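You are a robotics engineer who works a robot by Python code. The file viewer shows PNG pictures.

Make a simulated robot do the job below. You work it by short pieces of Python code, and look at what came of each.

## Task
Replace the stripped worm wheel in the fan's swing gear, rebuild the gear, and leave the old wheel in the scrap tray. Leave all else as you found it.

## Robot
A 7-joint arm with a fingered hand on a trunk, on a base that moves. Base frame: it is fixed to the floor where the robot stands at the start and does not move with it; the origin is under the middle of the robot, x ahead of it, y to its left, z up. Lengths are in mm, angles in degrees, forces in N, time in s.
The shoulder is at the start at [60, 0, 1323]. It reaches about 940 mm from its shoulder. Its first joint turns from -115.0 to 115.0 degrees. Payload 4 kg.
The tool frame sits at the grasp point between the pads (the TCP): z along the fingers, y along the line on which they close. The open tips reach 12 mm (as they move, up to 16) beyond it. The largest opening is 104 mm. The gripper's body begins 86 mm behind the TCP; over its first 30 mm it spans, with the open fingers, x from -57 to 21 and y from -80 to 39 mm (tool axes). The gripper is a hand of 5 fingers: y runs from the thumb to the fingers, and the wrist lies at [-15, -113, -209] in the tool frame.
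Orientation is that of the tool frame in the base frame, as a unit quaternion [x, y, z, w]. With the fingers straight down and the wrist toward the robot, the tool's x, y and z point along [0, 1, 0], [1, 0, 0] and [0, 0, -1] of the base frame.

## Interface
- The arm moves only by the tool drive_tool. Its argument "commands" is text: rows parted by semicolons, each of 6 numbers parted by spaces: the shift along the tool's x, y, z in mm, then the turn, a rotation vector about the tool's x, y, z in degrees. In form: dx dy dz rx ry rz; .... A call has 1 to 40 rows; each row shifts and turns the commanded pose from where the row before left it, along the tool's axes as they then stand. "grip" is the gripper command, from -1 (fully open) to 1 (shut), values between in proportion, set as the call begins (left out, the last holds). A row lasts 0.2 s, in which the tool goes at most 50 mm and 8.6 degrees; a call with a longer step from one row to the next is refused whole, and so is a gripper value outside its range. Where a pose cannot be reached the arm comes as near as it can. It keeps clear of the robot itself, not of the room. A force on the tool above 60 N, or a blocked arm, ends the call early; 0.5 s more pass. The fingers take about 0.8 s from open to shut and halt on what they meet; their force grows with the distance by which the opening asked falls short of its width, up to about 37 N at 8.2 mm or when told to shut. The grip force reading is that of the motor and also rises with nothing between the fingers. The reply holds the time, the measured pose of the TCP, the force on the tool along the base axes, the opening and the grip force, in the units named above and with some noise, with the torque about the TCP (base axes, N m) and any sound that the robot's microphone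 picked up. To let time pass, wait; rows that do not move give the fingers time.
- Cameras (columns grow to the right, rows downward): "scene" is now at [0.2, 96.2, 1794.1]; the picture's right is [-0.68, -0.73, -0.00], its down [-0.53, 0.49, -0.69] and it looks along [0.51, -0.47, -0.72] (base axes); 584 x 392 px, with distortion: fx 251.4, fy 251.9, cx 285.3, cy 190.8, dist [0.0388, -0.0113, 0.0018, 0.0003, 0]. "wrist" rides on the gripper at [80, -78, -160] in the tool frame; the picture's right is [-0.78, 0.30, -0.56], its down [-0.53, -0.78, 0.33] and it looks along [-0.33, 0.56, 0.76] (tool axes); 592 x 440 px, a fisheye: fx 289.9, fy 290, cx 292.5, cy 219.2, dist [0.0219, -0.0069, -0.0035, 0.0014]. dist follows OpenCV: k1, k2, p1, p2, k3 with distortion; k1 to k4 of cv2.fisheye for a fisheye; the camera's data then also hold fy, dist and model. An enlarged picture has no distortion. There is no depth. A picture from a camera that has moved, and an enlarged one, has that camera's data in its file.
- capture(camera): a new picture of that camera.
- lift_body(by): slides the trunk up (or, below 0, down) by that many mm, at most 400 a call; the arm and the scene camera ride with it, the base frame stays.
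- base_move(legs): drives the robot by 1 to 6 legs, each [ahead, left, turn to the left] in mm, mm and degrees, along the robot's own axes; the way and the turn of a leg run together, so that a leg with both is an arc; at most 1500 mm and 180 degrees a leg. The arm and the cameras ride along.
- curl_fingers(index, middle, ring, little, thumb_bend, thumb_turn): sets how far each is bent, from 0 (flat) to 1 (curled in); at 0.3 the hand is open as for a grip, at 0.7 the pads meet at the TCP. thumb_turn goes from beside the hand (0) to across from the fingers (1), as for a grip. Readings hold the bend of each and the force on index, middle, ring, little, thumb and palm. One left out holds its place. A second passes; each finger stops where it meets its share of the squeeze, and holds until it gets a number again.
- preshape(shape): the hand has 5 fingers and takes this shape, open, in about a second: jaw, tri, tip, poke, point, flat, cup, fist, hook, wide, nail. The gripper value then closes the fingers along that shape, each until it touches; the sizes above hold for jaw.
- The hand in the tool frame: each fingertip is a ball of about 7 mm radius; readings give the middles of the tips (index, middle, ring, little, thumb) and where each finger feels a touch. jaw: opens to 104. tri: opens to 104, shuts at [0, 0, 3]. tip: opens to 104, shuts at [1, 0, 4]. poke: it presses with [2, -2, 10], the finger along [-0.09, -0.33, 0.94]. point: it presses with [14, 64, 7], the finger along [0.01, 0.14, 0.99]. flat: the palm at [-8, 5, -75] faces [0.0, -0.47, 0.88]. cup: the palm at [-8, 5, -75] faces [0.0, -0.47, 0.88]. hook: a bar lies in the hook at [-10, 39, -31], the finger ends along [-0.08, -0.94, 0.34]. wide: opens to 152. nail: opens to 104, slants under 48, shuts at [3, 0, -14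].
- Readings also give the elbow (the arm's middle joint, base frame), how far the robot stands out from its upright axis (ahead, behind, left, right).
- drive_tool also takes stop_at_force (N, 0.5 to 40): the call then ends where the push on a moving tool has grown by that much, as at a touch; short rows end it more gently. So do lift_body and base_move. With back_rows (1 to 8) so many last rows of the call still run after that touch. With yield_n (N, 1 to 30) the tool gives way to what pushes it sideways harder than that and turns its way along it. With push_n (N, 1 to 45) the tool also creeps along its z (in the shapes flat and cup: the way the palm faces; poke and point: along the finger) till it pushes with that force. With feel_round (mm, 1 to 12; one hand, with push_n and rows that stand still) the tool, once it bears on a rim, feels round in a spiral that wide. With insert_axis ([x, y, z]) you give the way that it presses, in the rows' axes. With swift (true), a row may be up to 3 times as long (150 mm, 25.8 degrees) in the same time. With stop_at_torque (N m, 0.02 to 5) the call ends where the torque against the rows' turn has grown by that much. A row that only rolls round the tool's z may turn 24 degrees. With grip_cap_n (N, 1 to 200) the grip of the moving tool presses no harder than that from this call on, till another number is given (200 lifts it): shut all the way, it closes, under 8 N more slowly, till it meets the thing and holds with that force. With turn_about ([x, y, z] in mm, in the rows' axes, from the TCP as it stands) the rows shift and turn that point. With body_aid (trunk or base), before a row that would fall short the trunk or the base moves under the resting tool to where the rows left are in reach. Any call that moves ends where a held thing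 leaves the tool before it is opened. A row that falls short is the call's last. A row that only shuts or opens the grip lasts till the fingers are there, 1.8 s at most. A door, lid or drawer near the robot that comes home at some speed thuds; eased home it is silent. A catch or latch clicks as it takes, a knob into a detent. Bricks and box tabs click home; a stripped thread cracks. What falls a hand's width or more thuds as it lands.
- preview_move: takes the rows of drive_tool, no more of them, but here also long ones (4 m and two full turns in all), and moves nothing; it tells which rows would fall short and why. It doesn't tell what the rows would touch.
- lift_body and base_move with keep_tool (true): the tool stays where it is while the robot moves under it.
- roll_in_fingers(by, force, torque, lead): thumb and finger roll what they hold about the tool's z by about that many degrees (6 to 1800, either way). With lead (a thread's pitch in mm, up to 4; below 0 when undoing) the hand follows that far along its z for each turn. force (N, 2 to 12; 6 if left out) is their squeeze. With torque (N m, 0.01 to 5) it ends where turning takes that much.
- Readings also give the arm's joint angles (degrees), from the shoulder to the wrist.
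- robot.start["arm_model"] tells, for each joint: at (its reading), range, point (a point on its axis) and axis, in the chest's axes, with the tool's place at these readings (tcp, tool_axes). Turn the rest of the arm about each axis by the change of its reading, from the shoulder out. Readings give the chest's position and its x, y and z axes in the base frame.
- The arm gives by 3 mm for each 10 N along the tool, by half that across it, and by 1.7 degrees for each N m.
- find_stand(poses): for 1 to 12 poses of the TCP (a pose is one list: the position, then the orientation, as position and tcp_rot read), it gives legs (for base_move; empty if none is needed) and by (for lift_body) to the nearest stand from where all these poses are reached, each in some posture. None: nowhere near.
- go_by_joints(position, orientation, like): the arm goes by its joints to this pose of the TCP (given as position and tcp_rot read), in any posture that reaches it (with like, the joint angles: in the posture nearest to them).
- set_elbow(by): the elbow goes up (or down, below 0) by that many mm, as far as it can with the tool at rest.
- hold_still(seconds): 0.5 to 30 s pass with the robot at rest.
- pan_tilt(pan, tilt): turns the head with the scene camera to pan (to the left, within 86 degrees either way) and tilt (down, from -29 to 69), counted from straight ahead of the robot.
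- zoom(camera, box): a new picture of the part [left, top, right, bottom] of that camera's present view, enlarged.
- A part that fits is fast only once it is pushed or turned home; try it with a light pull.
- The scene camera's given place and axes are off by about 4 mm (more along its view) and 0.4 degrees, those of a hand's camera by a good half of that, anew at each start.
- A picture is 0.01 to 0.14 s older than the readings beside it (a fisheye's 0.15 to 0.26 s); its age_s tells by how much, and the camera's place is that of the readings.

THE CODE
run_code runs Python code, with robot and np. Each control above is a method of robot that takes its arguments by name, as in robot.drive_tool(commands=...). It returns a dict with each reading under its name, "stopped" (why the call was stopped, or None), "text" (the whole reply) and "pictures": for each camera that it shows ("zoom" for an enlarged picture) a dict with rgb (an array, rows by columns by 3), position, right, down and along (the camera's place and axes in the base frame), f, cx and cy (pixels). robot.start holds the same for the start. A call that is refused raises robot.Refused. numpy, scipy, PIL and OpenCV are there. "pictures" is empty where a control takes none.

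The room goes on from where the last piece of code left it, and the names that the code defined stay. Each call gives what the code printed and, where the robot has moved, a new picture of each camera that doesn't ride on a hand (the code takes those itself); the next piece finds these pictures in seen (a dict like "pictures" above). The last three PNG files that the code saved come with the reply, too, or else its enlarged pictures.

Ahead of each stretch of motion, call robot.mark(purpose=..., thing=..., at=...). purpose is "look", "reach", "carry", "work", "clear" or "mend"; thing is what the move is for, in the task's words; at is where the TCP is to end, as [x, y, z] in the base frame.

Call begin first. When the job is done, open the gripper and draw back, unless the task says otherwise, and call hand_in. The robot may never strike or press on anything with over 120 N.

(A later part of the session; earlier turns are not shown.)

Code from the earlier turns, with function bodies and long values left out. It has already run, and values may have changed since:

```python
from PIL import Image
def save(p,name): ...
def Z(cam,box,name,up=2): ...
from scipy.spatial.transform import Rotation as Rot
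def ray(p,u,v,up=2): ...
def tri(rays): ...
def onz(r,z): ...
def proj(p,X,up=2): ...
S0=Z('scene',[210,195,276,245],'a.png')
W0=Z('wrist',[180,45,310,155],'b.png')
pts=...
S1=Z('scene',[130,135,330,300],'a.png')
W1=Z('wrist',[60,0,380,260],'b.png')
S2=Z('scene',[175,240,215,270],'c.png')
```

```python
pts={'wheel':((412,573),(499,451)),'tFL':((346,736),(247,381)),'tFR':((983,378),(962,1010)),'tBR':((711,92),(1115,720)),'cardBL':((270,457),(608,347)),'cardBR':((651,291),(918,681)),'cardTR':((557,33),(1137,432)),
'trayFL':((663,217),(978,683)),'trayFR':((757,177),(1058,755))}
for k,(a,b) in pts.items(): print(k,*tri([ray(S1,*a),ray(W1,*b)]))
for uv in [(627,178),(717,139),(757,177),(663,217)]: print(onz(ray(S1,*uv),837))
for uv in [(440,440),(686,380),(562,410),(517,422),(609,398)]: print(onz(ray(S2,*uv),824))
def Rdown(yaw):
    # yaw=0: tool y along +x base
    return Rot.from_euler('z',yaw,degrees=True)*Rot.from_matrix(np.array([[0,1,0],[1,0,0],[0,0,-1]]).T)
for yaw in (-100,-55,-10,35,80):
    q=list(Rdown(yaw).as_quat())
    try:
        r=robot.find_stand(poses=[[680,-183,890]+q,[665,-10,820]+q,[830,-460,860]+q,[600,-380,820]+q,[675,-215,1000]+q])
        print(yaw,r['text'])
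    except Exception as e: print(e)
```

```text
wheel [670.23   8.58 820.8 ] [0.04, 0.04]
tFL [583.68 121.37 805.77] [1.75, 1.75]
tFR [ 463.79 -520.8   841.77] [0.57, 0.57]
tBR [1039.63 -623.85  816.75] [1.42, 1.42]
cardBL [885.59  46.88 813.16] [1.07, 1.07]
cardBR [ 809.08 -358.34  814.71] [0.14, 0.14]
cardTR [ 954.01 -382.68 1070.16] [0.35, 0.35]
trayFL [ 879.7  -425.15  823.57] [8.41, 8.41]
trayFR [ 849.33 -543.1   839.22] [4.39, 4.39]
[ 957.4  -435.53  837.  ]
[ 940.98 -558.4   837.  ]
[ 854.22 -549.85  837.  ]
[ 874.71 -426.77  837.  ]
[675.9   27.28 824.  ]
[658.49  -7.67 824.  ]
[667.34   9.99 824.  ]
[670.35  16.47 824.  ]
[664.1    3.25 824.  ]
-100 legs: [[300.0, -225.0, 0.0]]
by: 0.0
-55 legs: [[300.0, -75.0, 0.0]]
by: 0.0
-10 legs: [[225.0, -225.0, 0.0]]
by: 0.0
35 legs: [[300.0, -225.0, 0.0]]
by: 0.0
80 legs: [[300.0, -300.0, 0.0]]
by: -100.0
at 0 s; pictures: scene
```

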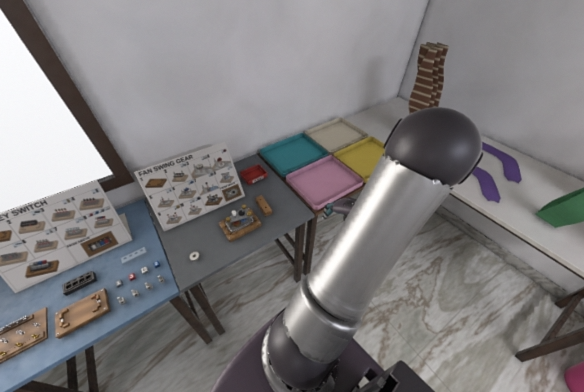

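```python
from scipy.optimize import least_squares
AM=robot.start['arm_model']
def fk(q):
    R=np.eye(3); t=np.zeros(3); pts=[]
    for i in range(7):
        a=np.array(AM['axis'][i]); a/=np.linalg.norm(a); p=np.array(AM['point'][i])
        pts.append(R@p+t)
        Ri=Rot.from_rotvec(a*np.radians(q[i]-AM['at'][i])).as_matrix()
        t=R@(p-Ri@p)+t; R=R@Ri
    return R@np.array(AM['tcp'])+t, R@np.array(AM['tool_axes']).T, pts
lo=np.array(AM['range'])[:,0]; hi=np.array(AM['range'])[:,1]
def ik(P,Rt,stand,q0):
    Rb=Rot.from_euler('z',stand[2],degrees=True).as_matrix()
    Pc=Rb.T@(np.array(P)-[stand[0],stand[1],stand[3]]); Rc=Rb.T@Rt.as_matrix()
    def f(q):
        p,R,_=fk(q); return np.r_[p-Pc,Rot.from_matrix(R@Rc.T).as_rotvec()*300,(q-q0)*0.005]
    s=least_squares(f,np.clip(q0,lo+1,hi-1),bounds=(lo,hi)); return s.x,np.linalg.norm(s.fun[:6]),Rb@fk(s.x)[2][3]+[stand[0],stand[1],stand[3]]
q0=np.array(AM['at'])
for stand in [(215,-180,-9,1323),(215,-180,-9,1220)]:
  print(stand)
  for P,yaw in [((675,-215,900),-9),((675,-215,850),-54),((675,-215,850),36),((675,-215,850),81),((675,-215,850),-99),((670,8,815),-9),((670,8,815),36),((670,8,815),-54),((905,-490,840),-30),((905,-490,840),36),((716,-392,870),-9)]:
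    q,e,el=ik(P,Rdown(yaw),stand,q0); print(P,yaw,q.round(0),round(e,1),el.round(0))
```

```text
(215, -180, -9, 1323)
(675, -215, 900) -9 [ 46.  90.  46. 118.  19. -56. -71.] 0.0 [ 474. -476. 1322.]
(675, -215, 850) -54 [ 17.  87.  35. 106.  49. -69. -23.] 0.0 [ 589. -341. 1340.]
(675, -215, 850) 36 [  53.   94.   43.  105.   27.  -15. -125.] 0.0 [ 437. -497. 1298.]
(675, -215, 850) 81 [  27.   80.   20.   89.   30.   29. -140.] 0.0 [ 552. -392. 1382.]
(675, -215, 850) -99 [ -5.  80.  19.  91. 103. -57.  -8.] 0.0 [ 618. -211. 1386.]
(670, 8, 815) -9 [  0. 101.  44.  99.  30. -69. -48.] 0.0 [ 613. -243. 1258.]
(670, 8, 815) 36 [ 22. 107.  49. 100.  15. -39. -98.] 0.0 [ 563. -359. 1222.]
(670, 8, 815) -54 [-26.  89.  30.  85.  81. -64. -16.] 0.0 [ 608.  -84. 1327.]
(905, -490, 840) -30 [  30.   96.   32.   45.   89.  -18. -118.] 0.0 [ 544. -408. 1286.]
(905, -490, 840) 36 [ 25. 112.  -7.   2.  49.  58. -90.] 17.3 [ 542. -373. 1194.]
(716, -392, 870) -9 [  15.   73.   -8.   99.  148.   33. -162.] 0.0 [ 581. -325. 1423.]
(215, -180, -9, 1220)
(675, -215, 900) -9 [ 43.  66.  49. 128.  34. -49. -65.] 0.0 [ 473. -439. 1361.]
(675, -215, 850) -54 [ 12.  66.  33. 117.  63. -61. -23.] 0.0 [ 572. -304. 1363.]
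(675, -215, 850) 36 [  52.   75.   46.  116.   37.  -12. -121.] 0.0 [ 439. -484. 1310.]
(675, -215, 850) 81 [  28.   64.   22.  100.   30.   33. -133.] 0.0 [ 524. -380. 1373.]
(675, -215, 850) -99 [ -4.  63.  20. 101. 111. -59. -14.] 0.0 [ 586. -213. 1378.]
(670, 8, 815) -9 [ -4.  80.  43. 111.  45. -65. -43.] 0.0 [ 617. -219. 1281.]
(670, 8, 815) 36 [ 18.  87.  50. 113.  26. -40. -91.] 0.0 [ 584. -350. 1236.]
(670, 8, 815) -54 [-27.  72.  29.  97.  91. -63. -19.] 0.0 [ 591.  -84. 1327.]
(905, -490, 840) -30 [  33.   81.   33.   59.   93.  -21. -119.] 0.0 [ 531. -421. 1272.]
(905, -490, 840) 36 [ 26.  94.   3.  21.  38.  59. -90.] 0.0 [ 559. -390. 1195.]
(716, -392, 870) -9 [ 61.  71.  46. 108.  38. -24. -92.] 0.0 [ 386. -500. 1332.]
at 0 s; pictures: none, as the robot has not moved
```

```python
robot.mark(purpose='reach',thing="fan's swing gear",at=[400,-585,1105])
r=robot.base_move(legs=[[232,-165,-9]]); print(r['text'])
r=robot.pan_tilt(pan=-8,tilt=60); print(r['text'])
```

```text
t: 2.4
position: [407.2, -588.2, 1105.1]
tcp_rot: [0.76, 0.65, 0.001, -0.001]
contact_force: [-0.4, -0.1, 0.2]
wrist_torque: [-0.02, 0.02, -0.03]
width: 103.7
gripper_force: 0.0
shape: jaw
bend: [0.3, 0.3, 0.3, 0.3, 0.3, 0.97]
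finger forces: [0.0, 0.0, 0.1, 0.0, 0.1, 0.1]
fingertips: [[6.4, 57.9, 3.0], [-11.2, 58.9, 4.3], [-28.2, 58.8, -0.4], [-42.4, 57.0, -18.6], [-0.9, -59.0, 2.0]]
joint angles: [88.8, 35.7, 11.4, 111.7, 52.5, 38.5, -123.4]
elbow: [250.8, -392.9, 1607.9]
trunk travel left (down, up): [-903.0, 87.0]
robot x, y, heading: [222.1, -183.0, -8.8]
stands out: [323.0, 276.0, 276.0, 447.0]
chest position: [220.9, -184.6, 1322.8]
chest axes: [[0.9881, -0.1541, -0.0005], [0.1541, 0.9881, 0.001], [0.0003, -0.001, 1.0]]
head pan, tilt: [-42.7, 46.1]
t: 3.8
position: [407.1, -588.1, 1105.3]
tcp_rot: [0.76, 0.65, 0.001, -0.001]
contact_force: [0.6, -0.8, 0.3]
wrist_torque: [-0.02, 0.03, 0.01]
width: 103.7
gripper_force: 0.1
shape: jaw
bend: [0.3, 0.3, 0.3, 0.3, 0.3, 0.97]
finger forces: [0.1, 0.0, 0.0, 0.0, 0.0, 0.1]
fingertips: [[6.4, 57.9, 3.0], [-11.2, 58.9, 4.3], [-28.2, 58.8, -0.4], [-42.4, 57.0, -18.6], [-0.9, -59.0, 2.0]]
joint angles: [88.8, 35.7, 11.5, 111.7, 52.5, 38.5, -123.5]
elbow: [250.8, -392.9, 1607.9]
trunk travel left (down, up): [-903.0, 87.0]
robot x, y, heading: [222.3, -183.2, -8.8]
stands out: [322.0, 276.0, 276.0, 447.0]
chest position: [220.8, -184.5, 1322.8]
chest axes: [[0.9881, -0.1541, -0.0002], [0.1541, 0.9881, 0.0008], [0.0001, -0.0008, 1.0]]
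head pan, tilt: [-8.0, 59.9]
at 4 s; pictures: scene
```

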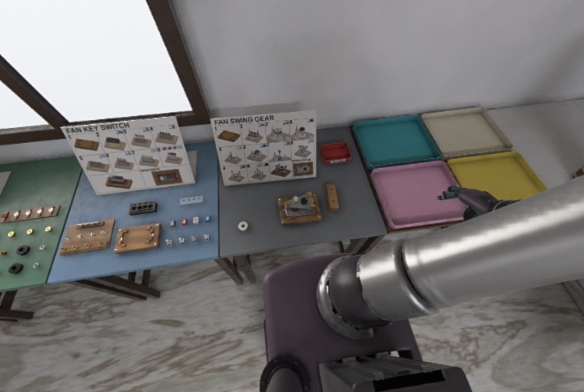

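```python
S3=Z('scene',[272,178,348,230],'a.png')
r=robot.capture(camera='wrist'); save(r['pictures']['wrist'],'b.png'); Wf=r['pictures']['wrist']
print({k:v for k,v in Wf.items() if k!='rgb'})
print(r.keys()); print(r['text'])
def projfish(p,X):
    q=np.array(X,float)-p['position']; c=np.array([q@p['right'],q@p['down'],q@p['along']])
    th=np.arctan2(np.hypot(c[0],c[1]),c[2]); k=[0.0219,-0.0069,-0.0035,0.0014]
    td=th*(1+k[0]*th**2+k[1]*th**4+k[2]*th**6+k[3]*th**8); n=max(np.hypot(c[0],c[1]),1e-9)
    return np.array([292.5+289.9*td*c[0]/n,219.2+290*td*c[1]/n])
u,v=projfish(Wf,[675,-235,870]); print(u,v)
W3=Z('wrist',[int(u-55),max(0,int(v-55)),int(u+55),int(v+55)],'c.png')
```

```text
{'position': array([ 343.9, -495.6, 1267.4]), 'right': array([ 0.17, -0.81,  0.56]), 'down': array([-0.85, -0.41, -0.33]), 'along': array([ 0.5 , -0.41, -0.76]), 'f': 289.9, 'cx': 292.5, 'cy': 219.2, 'fy': 290.0, 'dist': array([ 0.02, -0.01, -0.  ,  0.  ]), 'model': 'fisheye', 'age_s': 0.227}
dict_keys(['stopped', 'text', 'taken', 'pictures'])
taken
74.26182802456287 69.83647134818668
at 4 s; pictures: a.png, b.png, c.png
```

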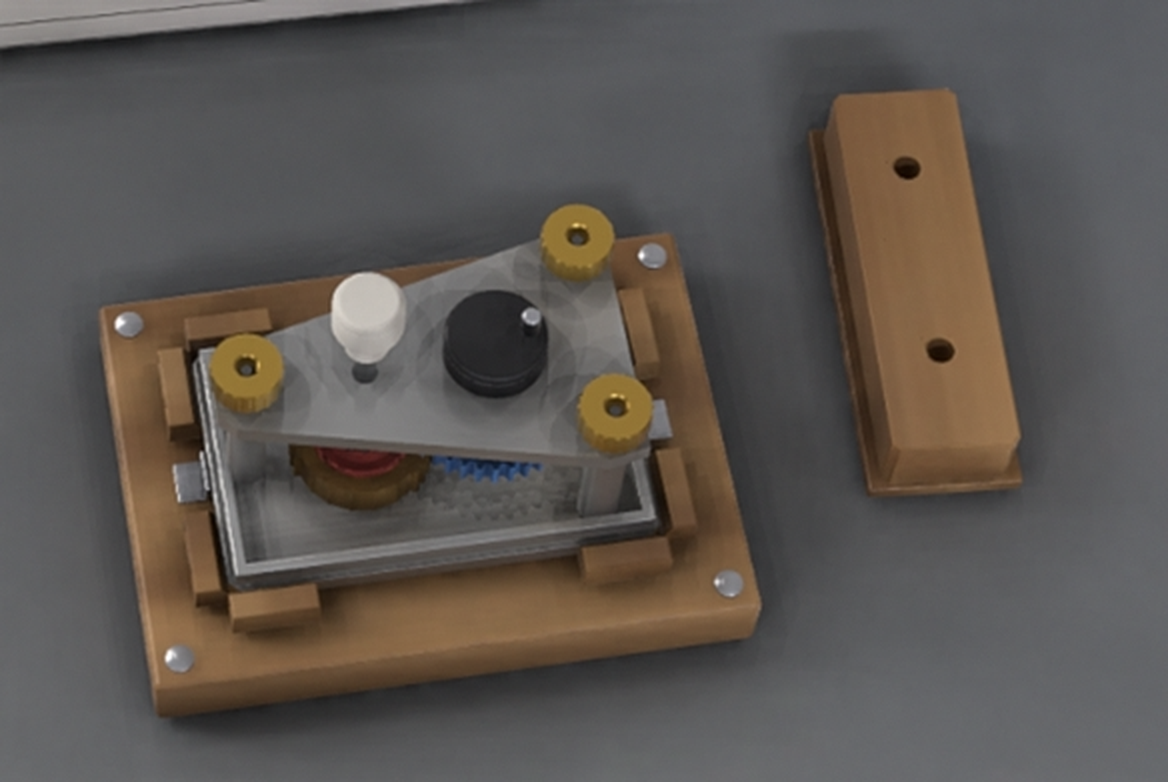

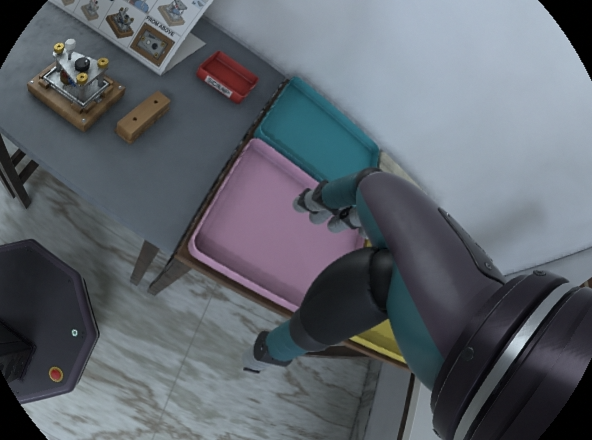

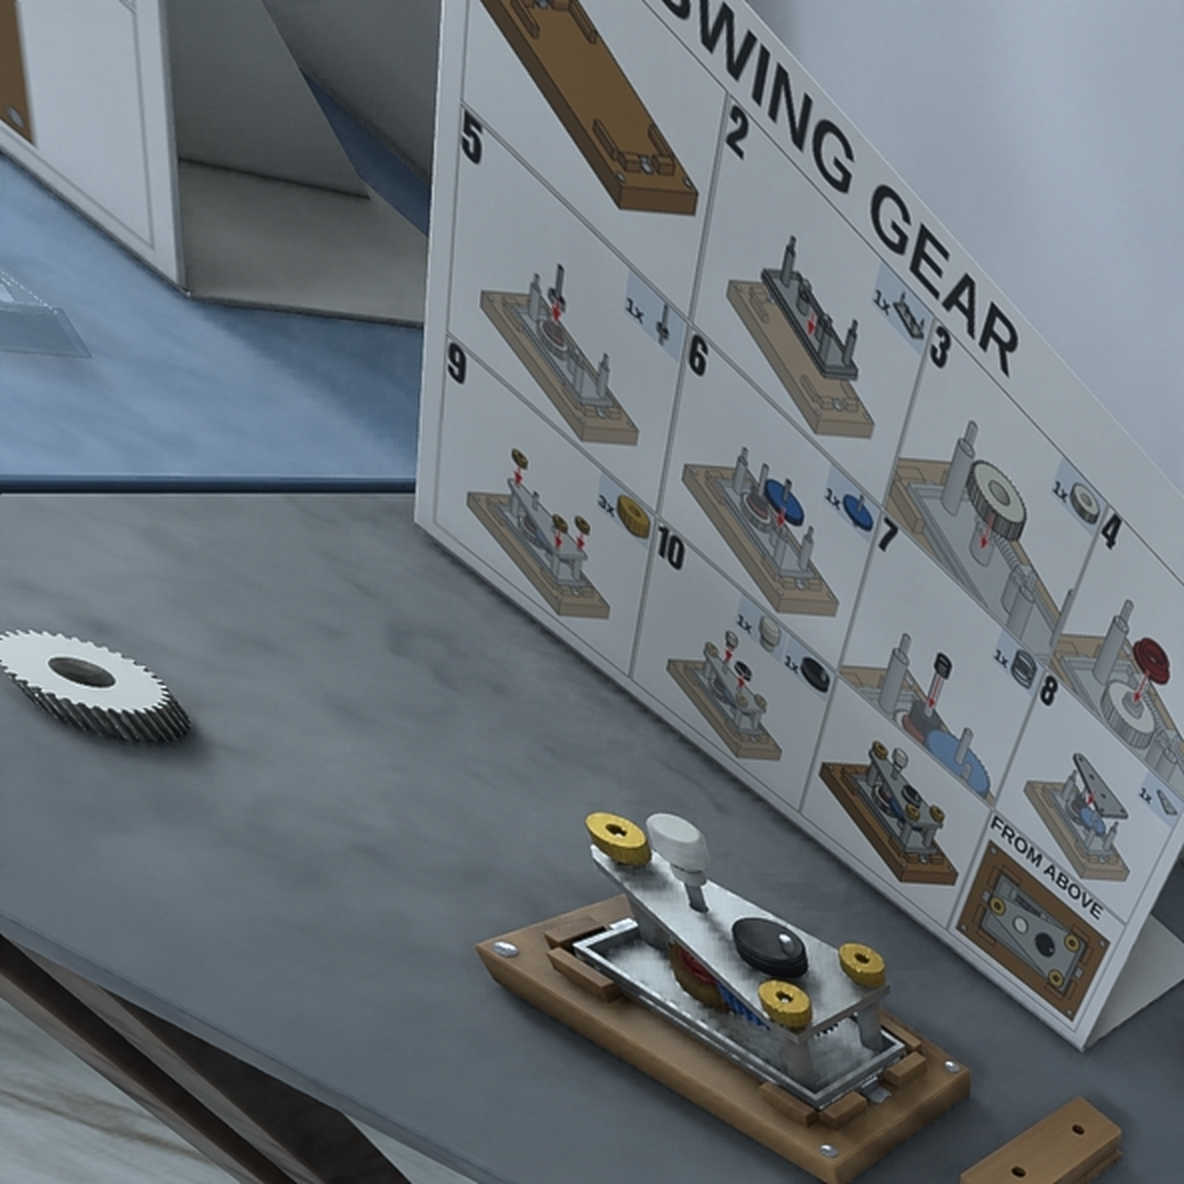

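```python
obs={'nutA':[(S0,348,370),(W0,464,249),(S3,247,366),(W3,616,831)],
'nutB':[(S0,678,285),(W0,705,589),(S3,616,405),(W3,785,997)],
'nutC':[(S0,597,172),(W0,805,508),(S3,577,235),(W3,862,958)],
'knob':[(S0,436,263),(W0,605,266),(S3,368,302),(W3,675,830)],
'pin':[(S0,580,240),(W0,712,468),(S3,531,316),(W3,785,938)],
'scr1':[(S0,380,667),(W0,167,447),(S3,179,658),(W3,505,948)],
'scr2':[(S0,834,429),(W0,637,892),(S3,729,582),(W3,829,1151)],
'scr3':[(S0,673,212),(W0,820,719),(S3,652,256),(W3,952,1066)],
'h1':[(S0,939,192),(W0,945,967),(S3,940,350),(W3,1018,1171)],
'h2':[(S0,858,71),(W0,1041,879),(S3,906,168),(W3,1078,1129)]}
for k,o in obs.items(): print(k,*tri([ray(*a) for a in o]), tri([ray(*a) for a in o[2:]]))
ST={'r':None}
LOG=[]
def upd(r):
    if 'position' in r: ST['r']=r; LOG.append({k:v for k,v in r.items() if k!='pictures'})
    return r
def pose():
    r=ST['r']; return np.array(r['position'],float),Rot.from_quat(r['tcp_rot'])
def yawof(R):
    y=R.apply([0,1,0]); return np.degrees(np.arctan2(y[1],y[0]))
def brief(r):
    R=Rot.from_quat(r['tcp_rot']); z=R.apply([0,0,1])
    print('t',r['t'],'P',r['position'],'yaw %.1f tilt(%.1f,%.1f)'%(yawof(R),np.degrees(z[0]),np.degrees(z[1])),'F',r['contact_force'],'T',r['wrist_torque'],'w',r['width'],'gf',r['gripper_force'],'ff',r['finger forces'],'stop',r['stopped'])
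    known={'stopped','t','position','tcp_rot','contact_force','wrist_torque','width','gripper_force','shape','bend','finger forces','fingertips','joint angles','elbow','trunk travel left (down, up)','robot x, y, heading','stands out','chest position','chest axes','head pan, tilt','pictures','text'}
    ex={k:v for k,v in r.items() if k not in known}
    if ex: print('   ',ex)
def rows_from(poses,P0,R0):
    out=[]
    for P,R in poses:
        d=R0.inv().apply(P-P0); rv=(R0.inv()*R).as_rotvec(degrees=True)
        out.append(' '.join('%.3f'%x for x in np.r_[d,rv])); P0,R0=P,R
    return '; '.join(out)
def path(wps,R1,P0,R0,step=40,astep=7.5,blend=25,rot_span=(0,1),ease=True):
    pts=[np.array(P0,float)]+[np.array(w,float) for w in wps]
    dense=[pts[0]]
    for i in range(1,len(pts)-1):
        a,b,c=pts[i-1],pts[i],pts[i+1]
        la=np.linalg.norm(b-a); lc=np.linalg.norm(c-b); k1=min(blend,la*0.5); k2=min(blend,lc*0.5)
        s=b+(a-b)/max(la,1e-6)*k1; e=b+(c-b)/max(lc,1e-6)*k2
        for t in np.linspace(0,1,9): dense.append((1-t)**2*s+2*t*(1-t)*b+t*t*e)
    dense.append(pts[-1]); dense=np.array(dense)
    L=np.r_[0,np.cumsum(np.linalg.norm(np.diff(dense,axis=0),axis=1)+1e-9)]
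    rv=(R0.inv()*R1).as_rotvec()
    n=1
    while True:
        tt=np.arange(1,n+1)/n
        ss=0.4*tt+0.6*(3*tt**2-2*tt**3) if ease else tt
        Ps=[np.array([np.interp(s*L[-1],L,dense[:,j]) for j in range(3)]) for s in ss]
        fr=np.clip((ss-rot_span[0])/(rot_span[1]-rot_span[0]),0,1)
        if max(np.diff(np.r_[0,ss]))*L[-1]<=step and max(np.diff(np.r_[0,fr]))*np.degrees(np.linalg.norm(rv))<=astep: break
        n+=1
    return [(P,R0*Rot.from_rotvec(rv*f)) for P,f in zip(Ps,fr)]
def go(wps,R1=None,step=40,blend=25,rot_span=(0,1),hold=0,preview=False,ease=True,start=None,quiet=False,**kw):
    P0,R0=pose() if start is None else start
    if R1 is None: R1=ST.get('R',R0)
    if np.ndim(wps)==1: wps=[wps]
    ps=path(wps,R1,P0,R0,step=step,blend=blend,rot_span=rot_span,ease=ease)
    ps+= [ps[-1]]*hold
    cmd=rows_from(ps,P0,R0)
    if preview:
        print(len(ps),robot.preview_move(commands=cmd)['text']); return
    r=upd(robot.drive_tool(commands=cmd,**kw)); ST['R']=R1
    if not quiet: brief(r)
    return r
upd(robot.hold_still(seconds=0.5)); brief(ST['r'])
go([[640,-235,1010]],Rdown(-9),preview=True)
```

```text
nutA [ 685.59 -184.37  894.21] [2.26, 1.09, 0.69, 1.59] (array([ 686.2 , -185.07,  894.96]), [0.51, 0.51])
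nutB [ 647.04 -272.75  893.58] [2.35, 0.8, 0.78, 1.75] (array([ 647.48, -273.33,  894.97]), [0.54, 0.54])
nutC [ 697.47 -280.46  894.28] [2.23, 0.69, 0.46, 1.72] (array([ 698.2 , -280.75,  895.07]), [0.62, 0.62])
knob [ 681.02 -215.39  920.17] [2.3, 1.69, 0.82, 1.85] (array([ 682.03, -216.  ,  920.79]), [0.52, 0.52])
pin [ 674.58 -258.51  901.33] [2.49, 1.37, 0.64, 2.02] (array([ 675.31, -259.22,  902.24]), [0.74, 0.74])
scr1 [ 638.82 -151.08  828.58] [2.22, 1.05, 0.92, 1.95] (array([ 639.35, -151.92,  830.16]), [0.64, 0.64])
scr2 [ 616.69 -300.36  828.26] [2.12, 0.98, 1.16, 1.44] (array([ 616.86, -301.04,  830.18]), [0.28, 0.28])
scr3 [ 717.63 -315.54  829.56] [2.31, 0.88, 0.72, 1.8] (array([ 718.01, -316.04,  831.01]), [0.55, 0.55])
h1 [ 663.76 -380.72  833.77] [2.26, 0.83, 0.94, 1.87] (array([ 663.81, -381.02,  836.09]), [0.48, 0.48])
h2 [ 721.34 -394.1   833.93] [2.24, 0.81, 0.78, 1.83] (array([ 721.52, -394.38,  835.81]), [0.49, 0.49])
t 4.3 P [407.1, -588.1, 1105.3] yaw -8.9 tilt(0.0,0.2) F [0.0, -0.5, 0.4] T [0.0, 0.03, 0.01] w 103.7 gf 0.0 ff [0.0, 0.1, 0.1, 0.0, 0.0, 0.0] stop None
    {'mean force': [0.07, 0.15, -0.14]}
15 every row is in reach
fingertips at the last pose, as now bent (base frame): [[697.0, -237.0, 1007.0], [696.0, -254.0, 1006.0], [693.0, -271.0, 1010.0], [689.0, -285.0, 1029.0], [581.0, -225.0, 1009.0]]
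at 4 s; pictures: scene
```

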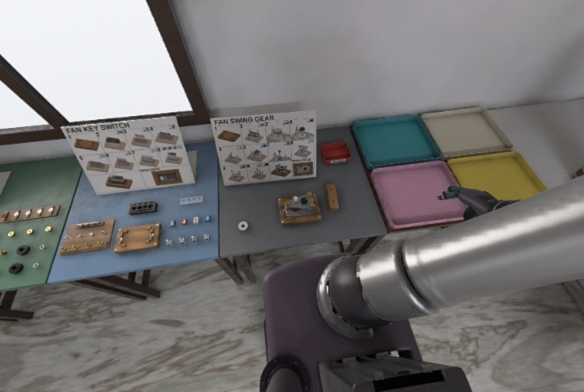

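```python
robot.mark(purpose='reach',thing='white knob',at=[682,-216,915])
r=upd(robot.preshape(shape='tip')); print(r['fingertips'],r['bend'])
r=go([[650,-330,985]],Rdown(-9),grip=0.1); print(r['fingertips'],r['bend'],r['joint angles'])
def wz(X,half,name,up=2):
    p=robot.capture(camera='wrist')['pictures']['wrist']; ST['wf']=p
    u,v=projfish(p,X)
    return Z('wrist',[max(0,int(round(u-half))),max(0,int(round(v-half))),min(592,int(round(u+half))),min(440,int(round(v+half)))],name,up)
W4=wz([678,-240,880],75,'a.png'); save(ST['wf'],'b.png')
W4b=wz([692,-388,835],55,'c.png')
```

```text
[[0.4, 58.4, 2.5], [-9.5, -2.4, -43.2], [-25.2, -7.8, -50.2], [-37.4, -7.4, -56.4], [-0.9, -59.0, 2.0]] [0.31, 0.9, 0.92, 0.92, 0.3, 0.97]
t 9.3 P [649.3, -329.2, 985.0] yaw -8.9 tilt(0.0,0.0) F [-0.2, 0.2, -0.6] T [0.02, 0.02, 0.01] w 45.6 gf 0.1 ff [0.1, 0.0, 0.2, 0.1, 0.0, 0.0] stop None
    {"joints allow a turn about the tool's z of": [10.0, -220.0]}
[[0.6, 29.5, 3.7], [-9.3, -3.3, -47.7], [-25.5, -7.4, -55.3], [-35.6, -9.2, -60.7], [-0.1, -30.9, 3.5]] [0.52, 0.93, 0.95, 0.96, 0.53, 1.0] [5.4, 51.9, -14.2, 126.9, 151.7, 39.1, -161.9]
at 9 s; pictures: scene, a.png, b.png, c.png
```

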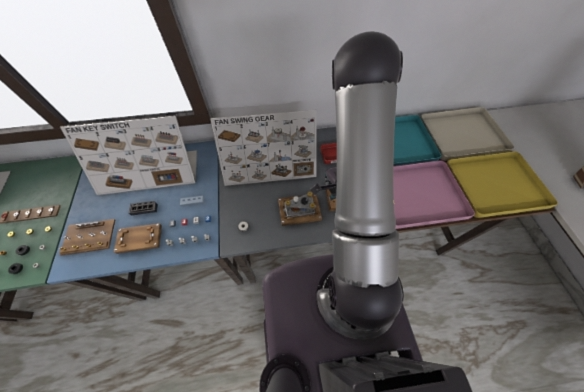

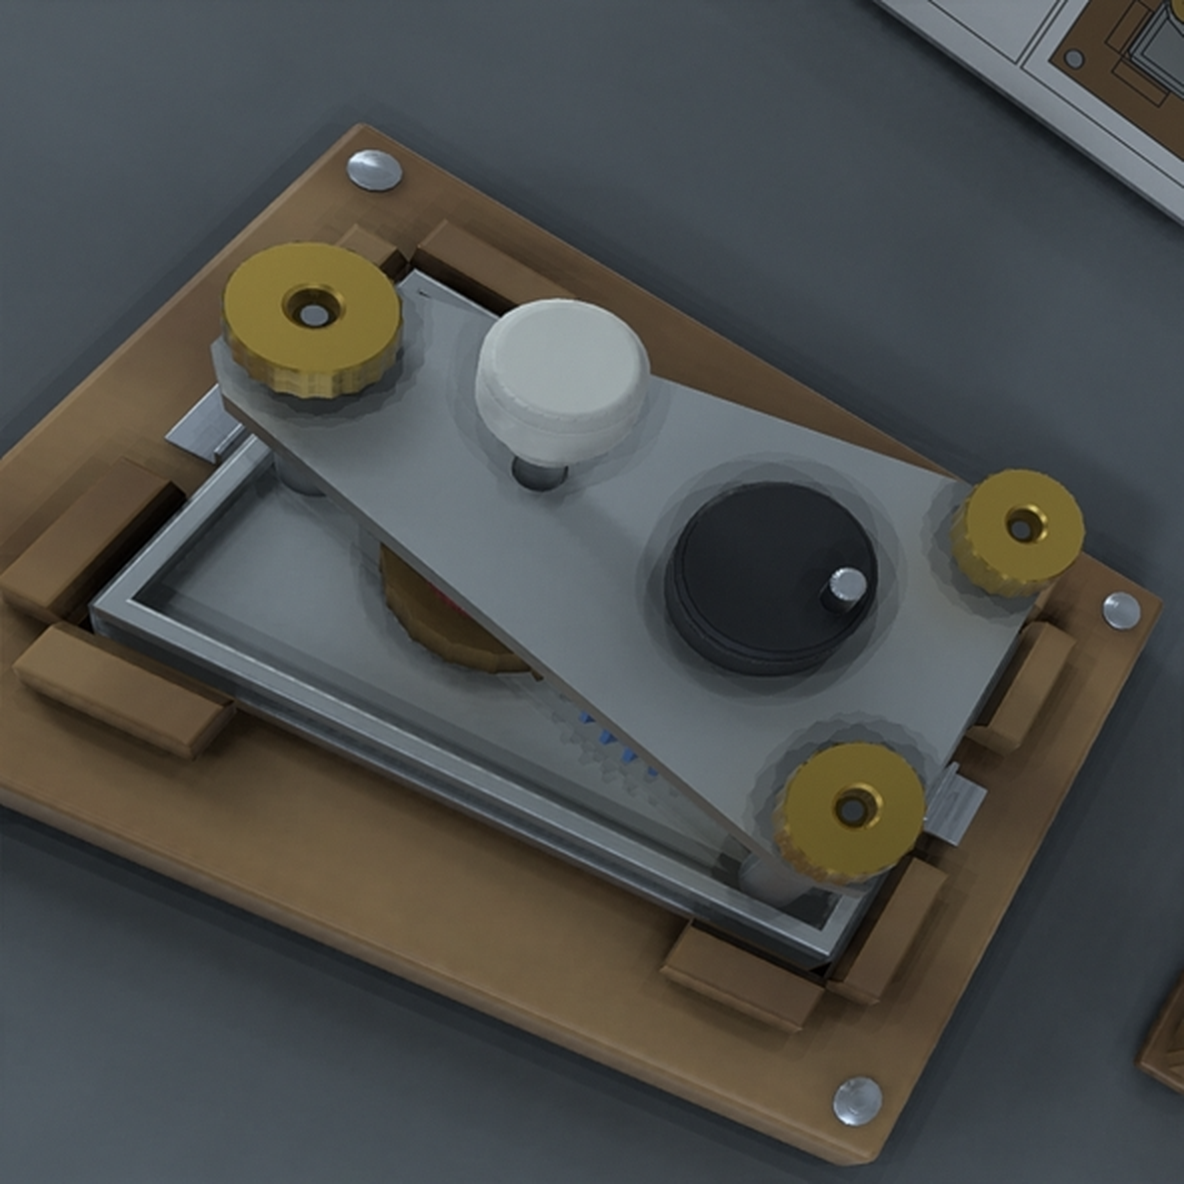

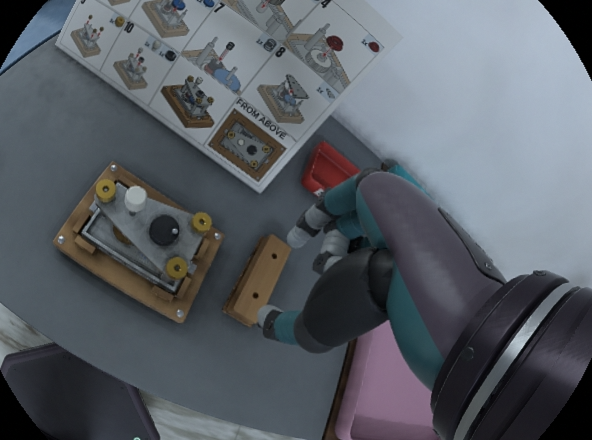

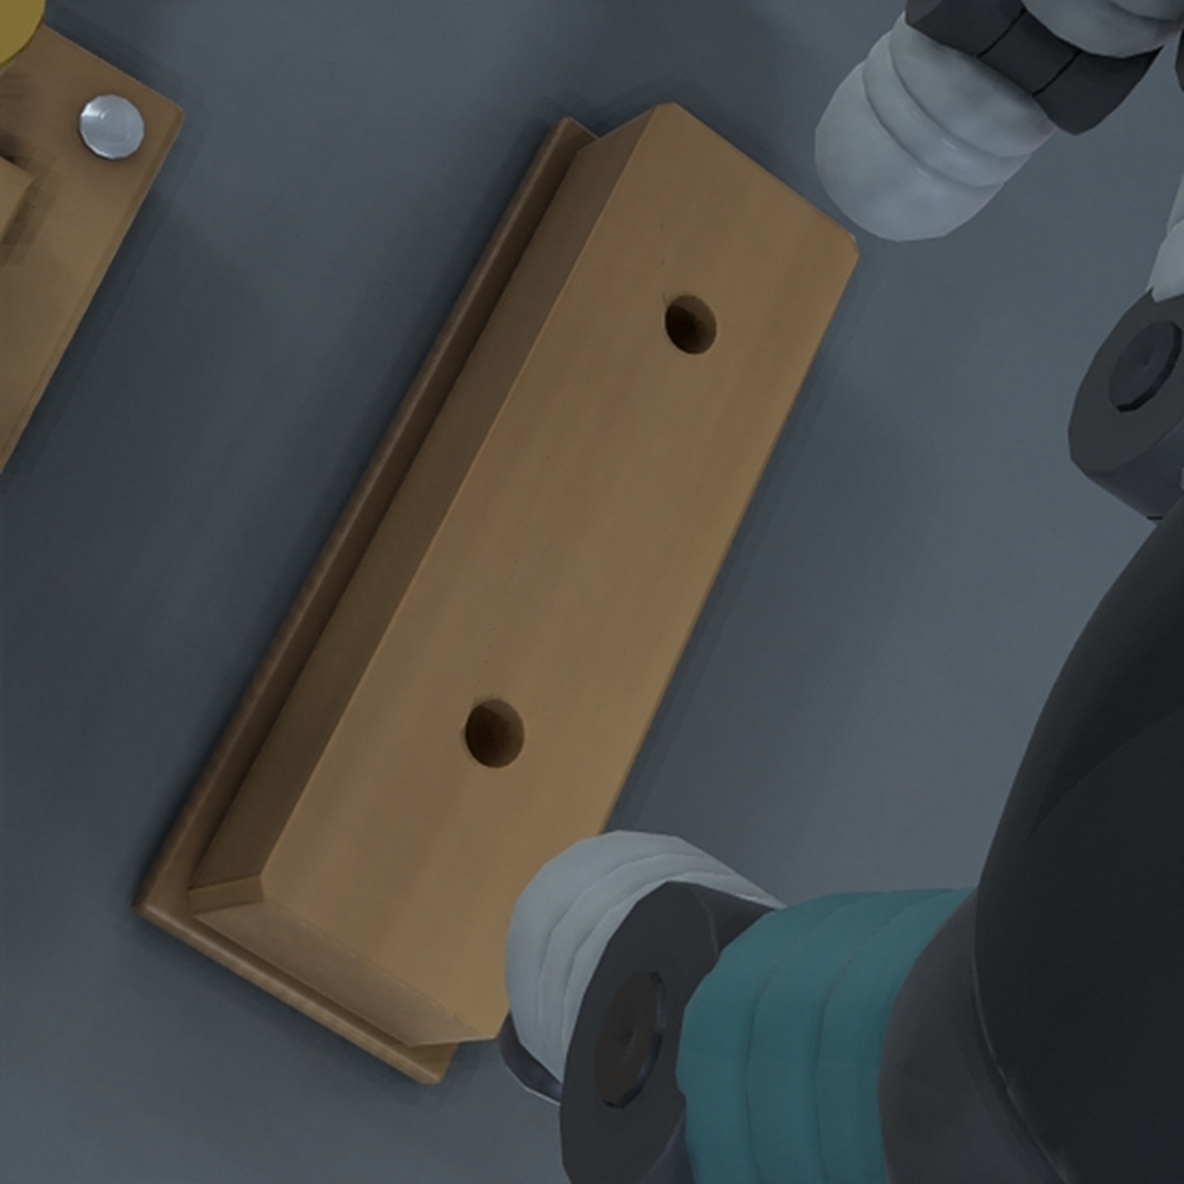

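```python
stand=(220.8,-184.5,-8.86,1322.8)
def sweep(P,yaw):
    sols=[]
    rng=np.random.default_rng(0)
    Rb=Rot.from_euler('z',stand[2],degrees=True).as_matrix()
    Pc=Rb.T@(np.array(P)-[stand[0],stand[1],stand[3]]); Rc=Rb.T@Rdown(yaw).as_matrix()
    for j3 in (-60,-40,-20,0,20,40,60):
        for w in ([20,-50,-30],[150,40,-150],[-150,40,150]):
            def f(x):
                q=np.r_[x[:2],j3,x[2:]]; p,R,_=fk(q); return np.r_[p-Pc,Rot.from_matrix(R@Rc.T).as_rotvec()*300]
            s=least_squares(f,np.r_[j3*0.8,70,115,w])
            q=np.r_[s.x[:2],j3,s.x[2:]]; q=(q+180)%360-180
            if np.linalg.norm(s.fun)<0.5 and not any(np.abs(q-o).max()<1 for o in sols):
                sols.append(q); print('  ',q.round(0),'margin',np.minimum(q-lo,hi-q).min().round(0),(Rb@fk(q)[2][3]+[stand[0],stand[1],stand[3]]).round(0))
for P,yaw in [((682,-216,940),-9),((700,-100,820),-9)]:
    print(P,yaw); sweep(P,yaw)
```

```text
(682, -216, 940) -9
   [-67. 100. -60. 123. -26. -59. 101.] margin 29.0 [ 461.  101. 1261.]
   [-67. 100. -60. 123. 154.  59. -79.] margin 10.0 [ 461.  101. 1261.]
   [-46.  74. -40. 122. -19. -45.  61.] margin 30.0 [ 549.   11. 1418.]
   [ -46.   74.  -40.  123.  161.   45. -119.] margin 3.0 [ 549.   11. 1418.]
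   [-25.  63. -20. 122.  -8. -40.  29.] margin 30.0 [ 579. -104. 1482.]
   [ -25.   63.  -20.  123.  172.   40. -151.] margin -8.0 [ 579. -104. 1482.]
   [ -5.  60.   0. 122.   5. -39.   0.] margin 30.0 [ 582. -214. 1499.]
   [  -5.   60.    0.  123. -175.   39. -180.] margin -11.0 [ 582. -214. 1499.]
   [ 16.  63.  20. 122.  16. -43. -27.] margin 30.0 [ 564. -322. 1482.]
   [  16.   63.   20.  123. -164.   43.  153.] margin -0.0 [ 564. -322. 1482.]
   [ 36.  74.  40. 122.  23. -50. -56.] margin 30.0 [ 517. -432. 1418.]
   [  36.   74.   40.  123. -157.   50.  124.] margin 7.0 [ 517. -431. 1418.]
   [ 58. 100.  60. 123.  25. -64. -93.] margin 29.0 [ 418. -509. 1262.]
   [  58.  100.   60.  123. -155.   64.   88.] margin 9.0 [ 418. -509. 1262.]
(700, -100, 820) -9
   [-93. 125. -60. 103. 155.  42. -38.] margin 9.0 [ 308.   94. 1123.]
   [-93. 125. -60. 103. -25. -42. 142.] margin 19.0 [ 308.   94. 1123.]
   [-69.  97. -40. 103.  -7. -32.  85.] margin 43.0 [ 451.  110. 1277.]
   [-69.  97. -40. 103. 173.  32. -95.] margin -9.0 [ 451.  110. 1277.]
   [-48.  85. -20. 103.  14. -33.  37.] margin 49.0 [ 552.   25. 1355.]
   [ -48.   85.  -20.  103. -166.   33. -143.] margin -2.0 [ 552.   26. 1355.]
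   [-26.  81.   0. 103.  24. -41.   3.] margin 49.0 [ 610.  -89. 1378.]
   [ -26.   81.    0.  103. -156.   41. -177.] margin -5.0 [ 610.  -89. 1378.]
   [ -5.  85.  20. 103.  26. -50. -25.] margin 49.0 [ 628. -216. 1356.]
   [  -5.   85.   20.  103. -154.   50.  156.] margin 10.0 [ 628. -216. 1356.]
   [ 17.  97.  40. 103.  22. -61. -52.] margin 49.0 [ 593. -343. 1278.]
   [  17.   97.   40.  103. -158.   61.  128.] margin 6.0 [ 593. -343. 1278.]
   [ 41. 125.  60. 103.   9. -70. -90.] margin 30.0 [ 466. -412. 1124.]
   [  41.  125.   60.  103. -171.   71.   90.] margin -7.0 [ 466. -412. 1124.]
at 9 s; pictures: none, as the robot has not moved
```

```python
obs['nutA'].append((W4,314,303)); obs['nutB'].append((W4,858,806)); obs['nutC'].append((W4,1027,524)); obs['knob'].append((W4,565,355)); obs['pin'].append((W4,848,583))
obs['scr2'].append((W4,858,1100)); obs['scr3'].append((W4,1121,610)); obs['h1'].append((W4b,494,733)); obs['h2'].append((W4b,690,324))
for k,o in obs.items(): print(k,*tri([ray(*a) for a in o[2:]]))
qa=np.array(ST['r']['joint angles'])
qb,e,el=ik((678,-218,985),Rdown(-9),stand,np.array([20,63,25,122,16,-43,-30.]));print(qb,e)
Rb=Rot.from_euler('z',stand[2],degrees=True).as_matrix()
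for t in np.linspace(0,1,9):
    p,R,_=fk(qa+(qb-qa)*t); P=Rb@p+[stand[0],stand[1],stand[3]]; print(P.round(0),(Rb@R)[:,2],(P+Rb@R@[80,-78,-160]).round(0))
```

```text
nutA [ 687.53 -184.67  894.46] [1.5, 0.22, 1.67]
nutB [ 648.9  -272.85  893.71] [1.45, 0.24, 1.26]
nutC [ 699.36 -280.37  894.34] [1.32, 0.25, 1.15]
knob [ 683.29 -215.51  920.33] [1.46, 0.11, 1.56]
pin [ 676.49 -258.81  901.46] [1.45, 0.33, 1.19]
scr1 [ 639.35 -151.92  830.16] [0.64, 0.64]
scr2 [ 618.83 -300.45  827.59] [1.71, 0.51, 1.52]
scr3 [ 719.84 -315.43  829.27] [1.67, 0.25, 1.53]
h1 [ 666.18 -380.71  832.96] [1.87, 0.52, 1.44]
h2 [ 723.84 -394.08  833.15] [1.74, 0.45, 1.41]
[ 19.54  55.02  24.35 127.    20.49 -39.22 -32.  ] 0.00011419254449966253
[ 646. -331.  987.] [-0. -0. -1.] [ 582. -239. 1147.]
[ 607. -274.  966.] [-0.2   0.17 -0.96] [ 574. -216. 1149.]
[ 565. -241.  956.] [-0.39  0.24 -0.89] [ 567. -198. 1146.]
[ 533. -231.  951.] [-0.52  0.21 -0.83] [ 562. -183. 1139.]
[ 519. -236.  948.] [-0.58  0.13 -0.8 ] [ 560. -173. 1128.]
[ 529. -246.  946.] [-0.56  0.04 -0.83] [ 564. -164. 1119.]
[ 563. -253.  947.] [-0.45 -0.04 -0.89] [ 576. -156. 1116.]
[ 616. -245.  958.] [-0.26 -0.06 -0.96] [ 594. -144. 1123.]
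[ 678. -218.  985.] [ 0.  0. -1.] [ 613. -127. 1145.]
at 9 s; pictures: none, as the robot has not moved
```

```python
r=upd(robot.go_by_joints(position=[682,-216,980],orientation=list(Rdown(-9).as_quat()),like=[19.5,55,24.4,127,20.5,-39,-32])); brief(r); print(r['joint angles'])
ST['R']=Rdown(-9)
W5=wz([678,-235,885],70,'a.png'); save(ST['wf'],'b.png'); P5=pose()
```

```text
t 12.9 P [683.3, -216.5, 979.7] yaw -8.9 tilt(-0.2,-0.1) F [-1.1, -1.1, -0.4] T [0.01, -0.01, -0.02] w 45.6 gf 0.1 ff [0.0, 0.0, 0.0, 0.1, 0.1, 0.1] stop None
[17.7, 55.6, 22.9, 126.2, 20.2, -39.1, -30.8]
at 13 s; pictures: scene, a.png, b.png
```

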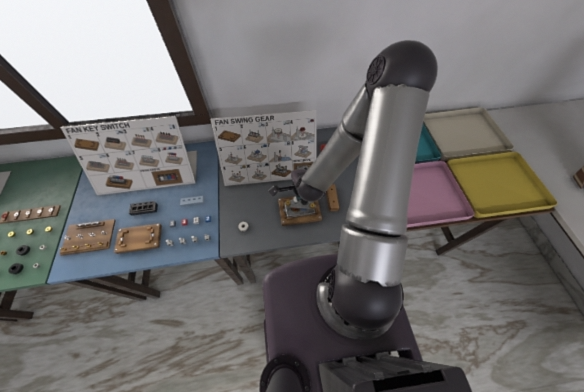

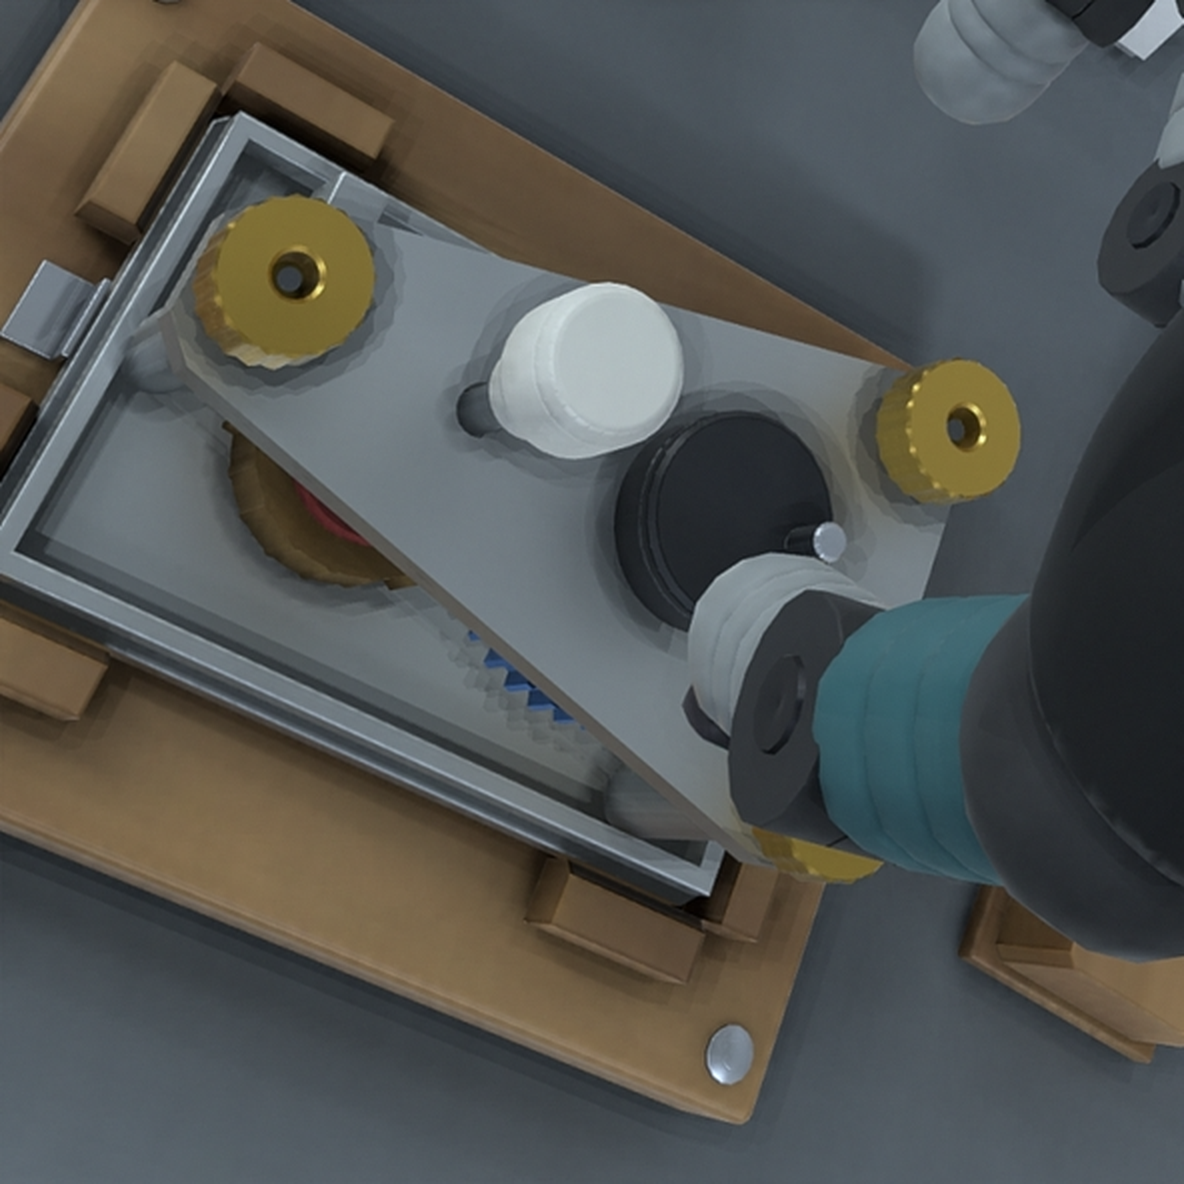

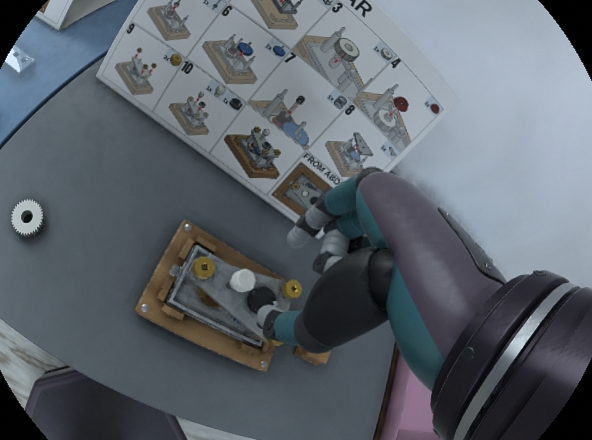

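```python
o5={'nutA':(298,272),'nutC':(967,426),'knob':(617,362),'pin':(829,541),'scr2':(730,1054)}
for k,a in o5.items():
    obs[k].append((W5,)+a); o=obs[k]
    print(k,*tri([ray(*a) for a in o[-2:]]), tri([ray(*a) for a in o[-3:]]))
from PIL import ImageDraw
def ann(p,name,pts=(),circles=(),balls=(),up=2):
    im=Image.fromarray(p['rgb']); im=im.resize((im.width*up,im.height*up),Image.LANCZOS); d=ImageDraw.Draw(im)
    for X in pts:
        u,v=proj(p,X,up); d.line([u-6,v,u+6,v],fill=(255,0,0)); d.line([u,v-6,u,v+6],fill=(255,0,0))
    a=np.linspace(0,2*np.pi,73)
    for X,rad in circles:
        d.line([tuple(proj(p,np.array(X)+rad*np.array([np.cos(t),np.sin(t),0]),up)) for t in a],fill=(0,255,0))
    for X,rad in balls:
        w=np.array(X)-p['position']; w/=np.linalg.norm(w); e1=np.cross(w,[0,0,1]); e1/=np.linalg.norm(e1); e2=np.cross(w,e1)
        d.line([tuple(proj(p,np.array(X)+rad*(np.cos(t)*e1+np.sin(t)*e2),up)) for t in a],fill=(255,255,0))
    im.save(name)
P,R=pose(); ft=np.array(ST['r']['fingertips']); print(ft)
p=wz(P+R.apply([0,0,4]),60,'a.png')
ann(p,'a.png',pts=[P,P+R.apply(ft[0]),P+R.apply(ft[4])],balls=[(P+R.apply(ft[0]),7),(P+R.apply(ft[4]),7)])
print(R.inv().apply(p['position']-P), [R.inv().apply(p[k]).round(4).tolist() for k in ('right','down','along')])
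W5w=wz([672,8,820],25,'b.png')
```

```text
nutA [ 693.1  -182.75  886.84] [0.59, 0.59] (array([ 691.54, -182.24,  890.4 ]), [1.09, 1.21, 1.07])
nutC [ 705.03 -281.56  886.02] [0.65, 0.65] (array([ 702.9 , -279.29,  891.07]), [0.74, 1.5, 1.21])
knob [ 687.55 -214.54  915.31] [0.39, 0.39] (array([ 686.51, -213.89,  917.41]), [0.81, 0.81, 0.77])
pin [ 681.47 -259.25  892.91] [0.54, 0.54] (array([ 679.84, -257.39,  898.03]), [0.72, 1.53, 1.12])
scr2 [ 621.85 -301.83  817.71] [0.62, 0.62] (array([ 621.27, -299.13,  824.09]), [0.82, 1.45, 1.24])
[[  0.6  29.5   3.7]
 [ -9.3  -3.3 -47.7]
 [-25.5  -7.4 -55.3]
 [-35.6  -9.2 -60.7]
 [ -0.1 -30.9   3.5]]
[  82.08  -78.67 -160.35] [[-0.7752, 0.2963, -0.5579], [-0.535, -0.7775, 0.3304], [-0.336, 0.5546, 0.7613]]
at 13 s; pictures: a.png, b.png
```

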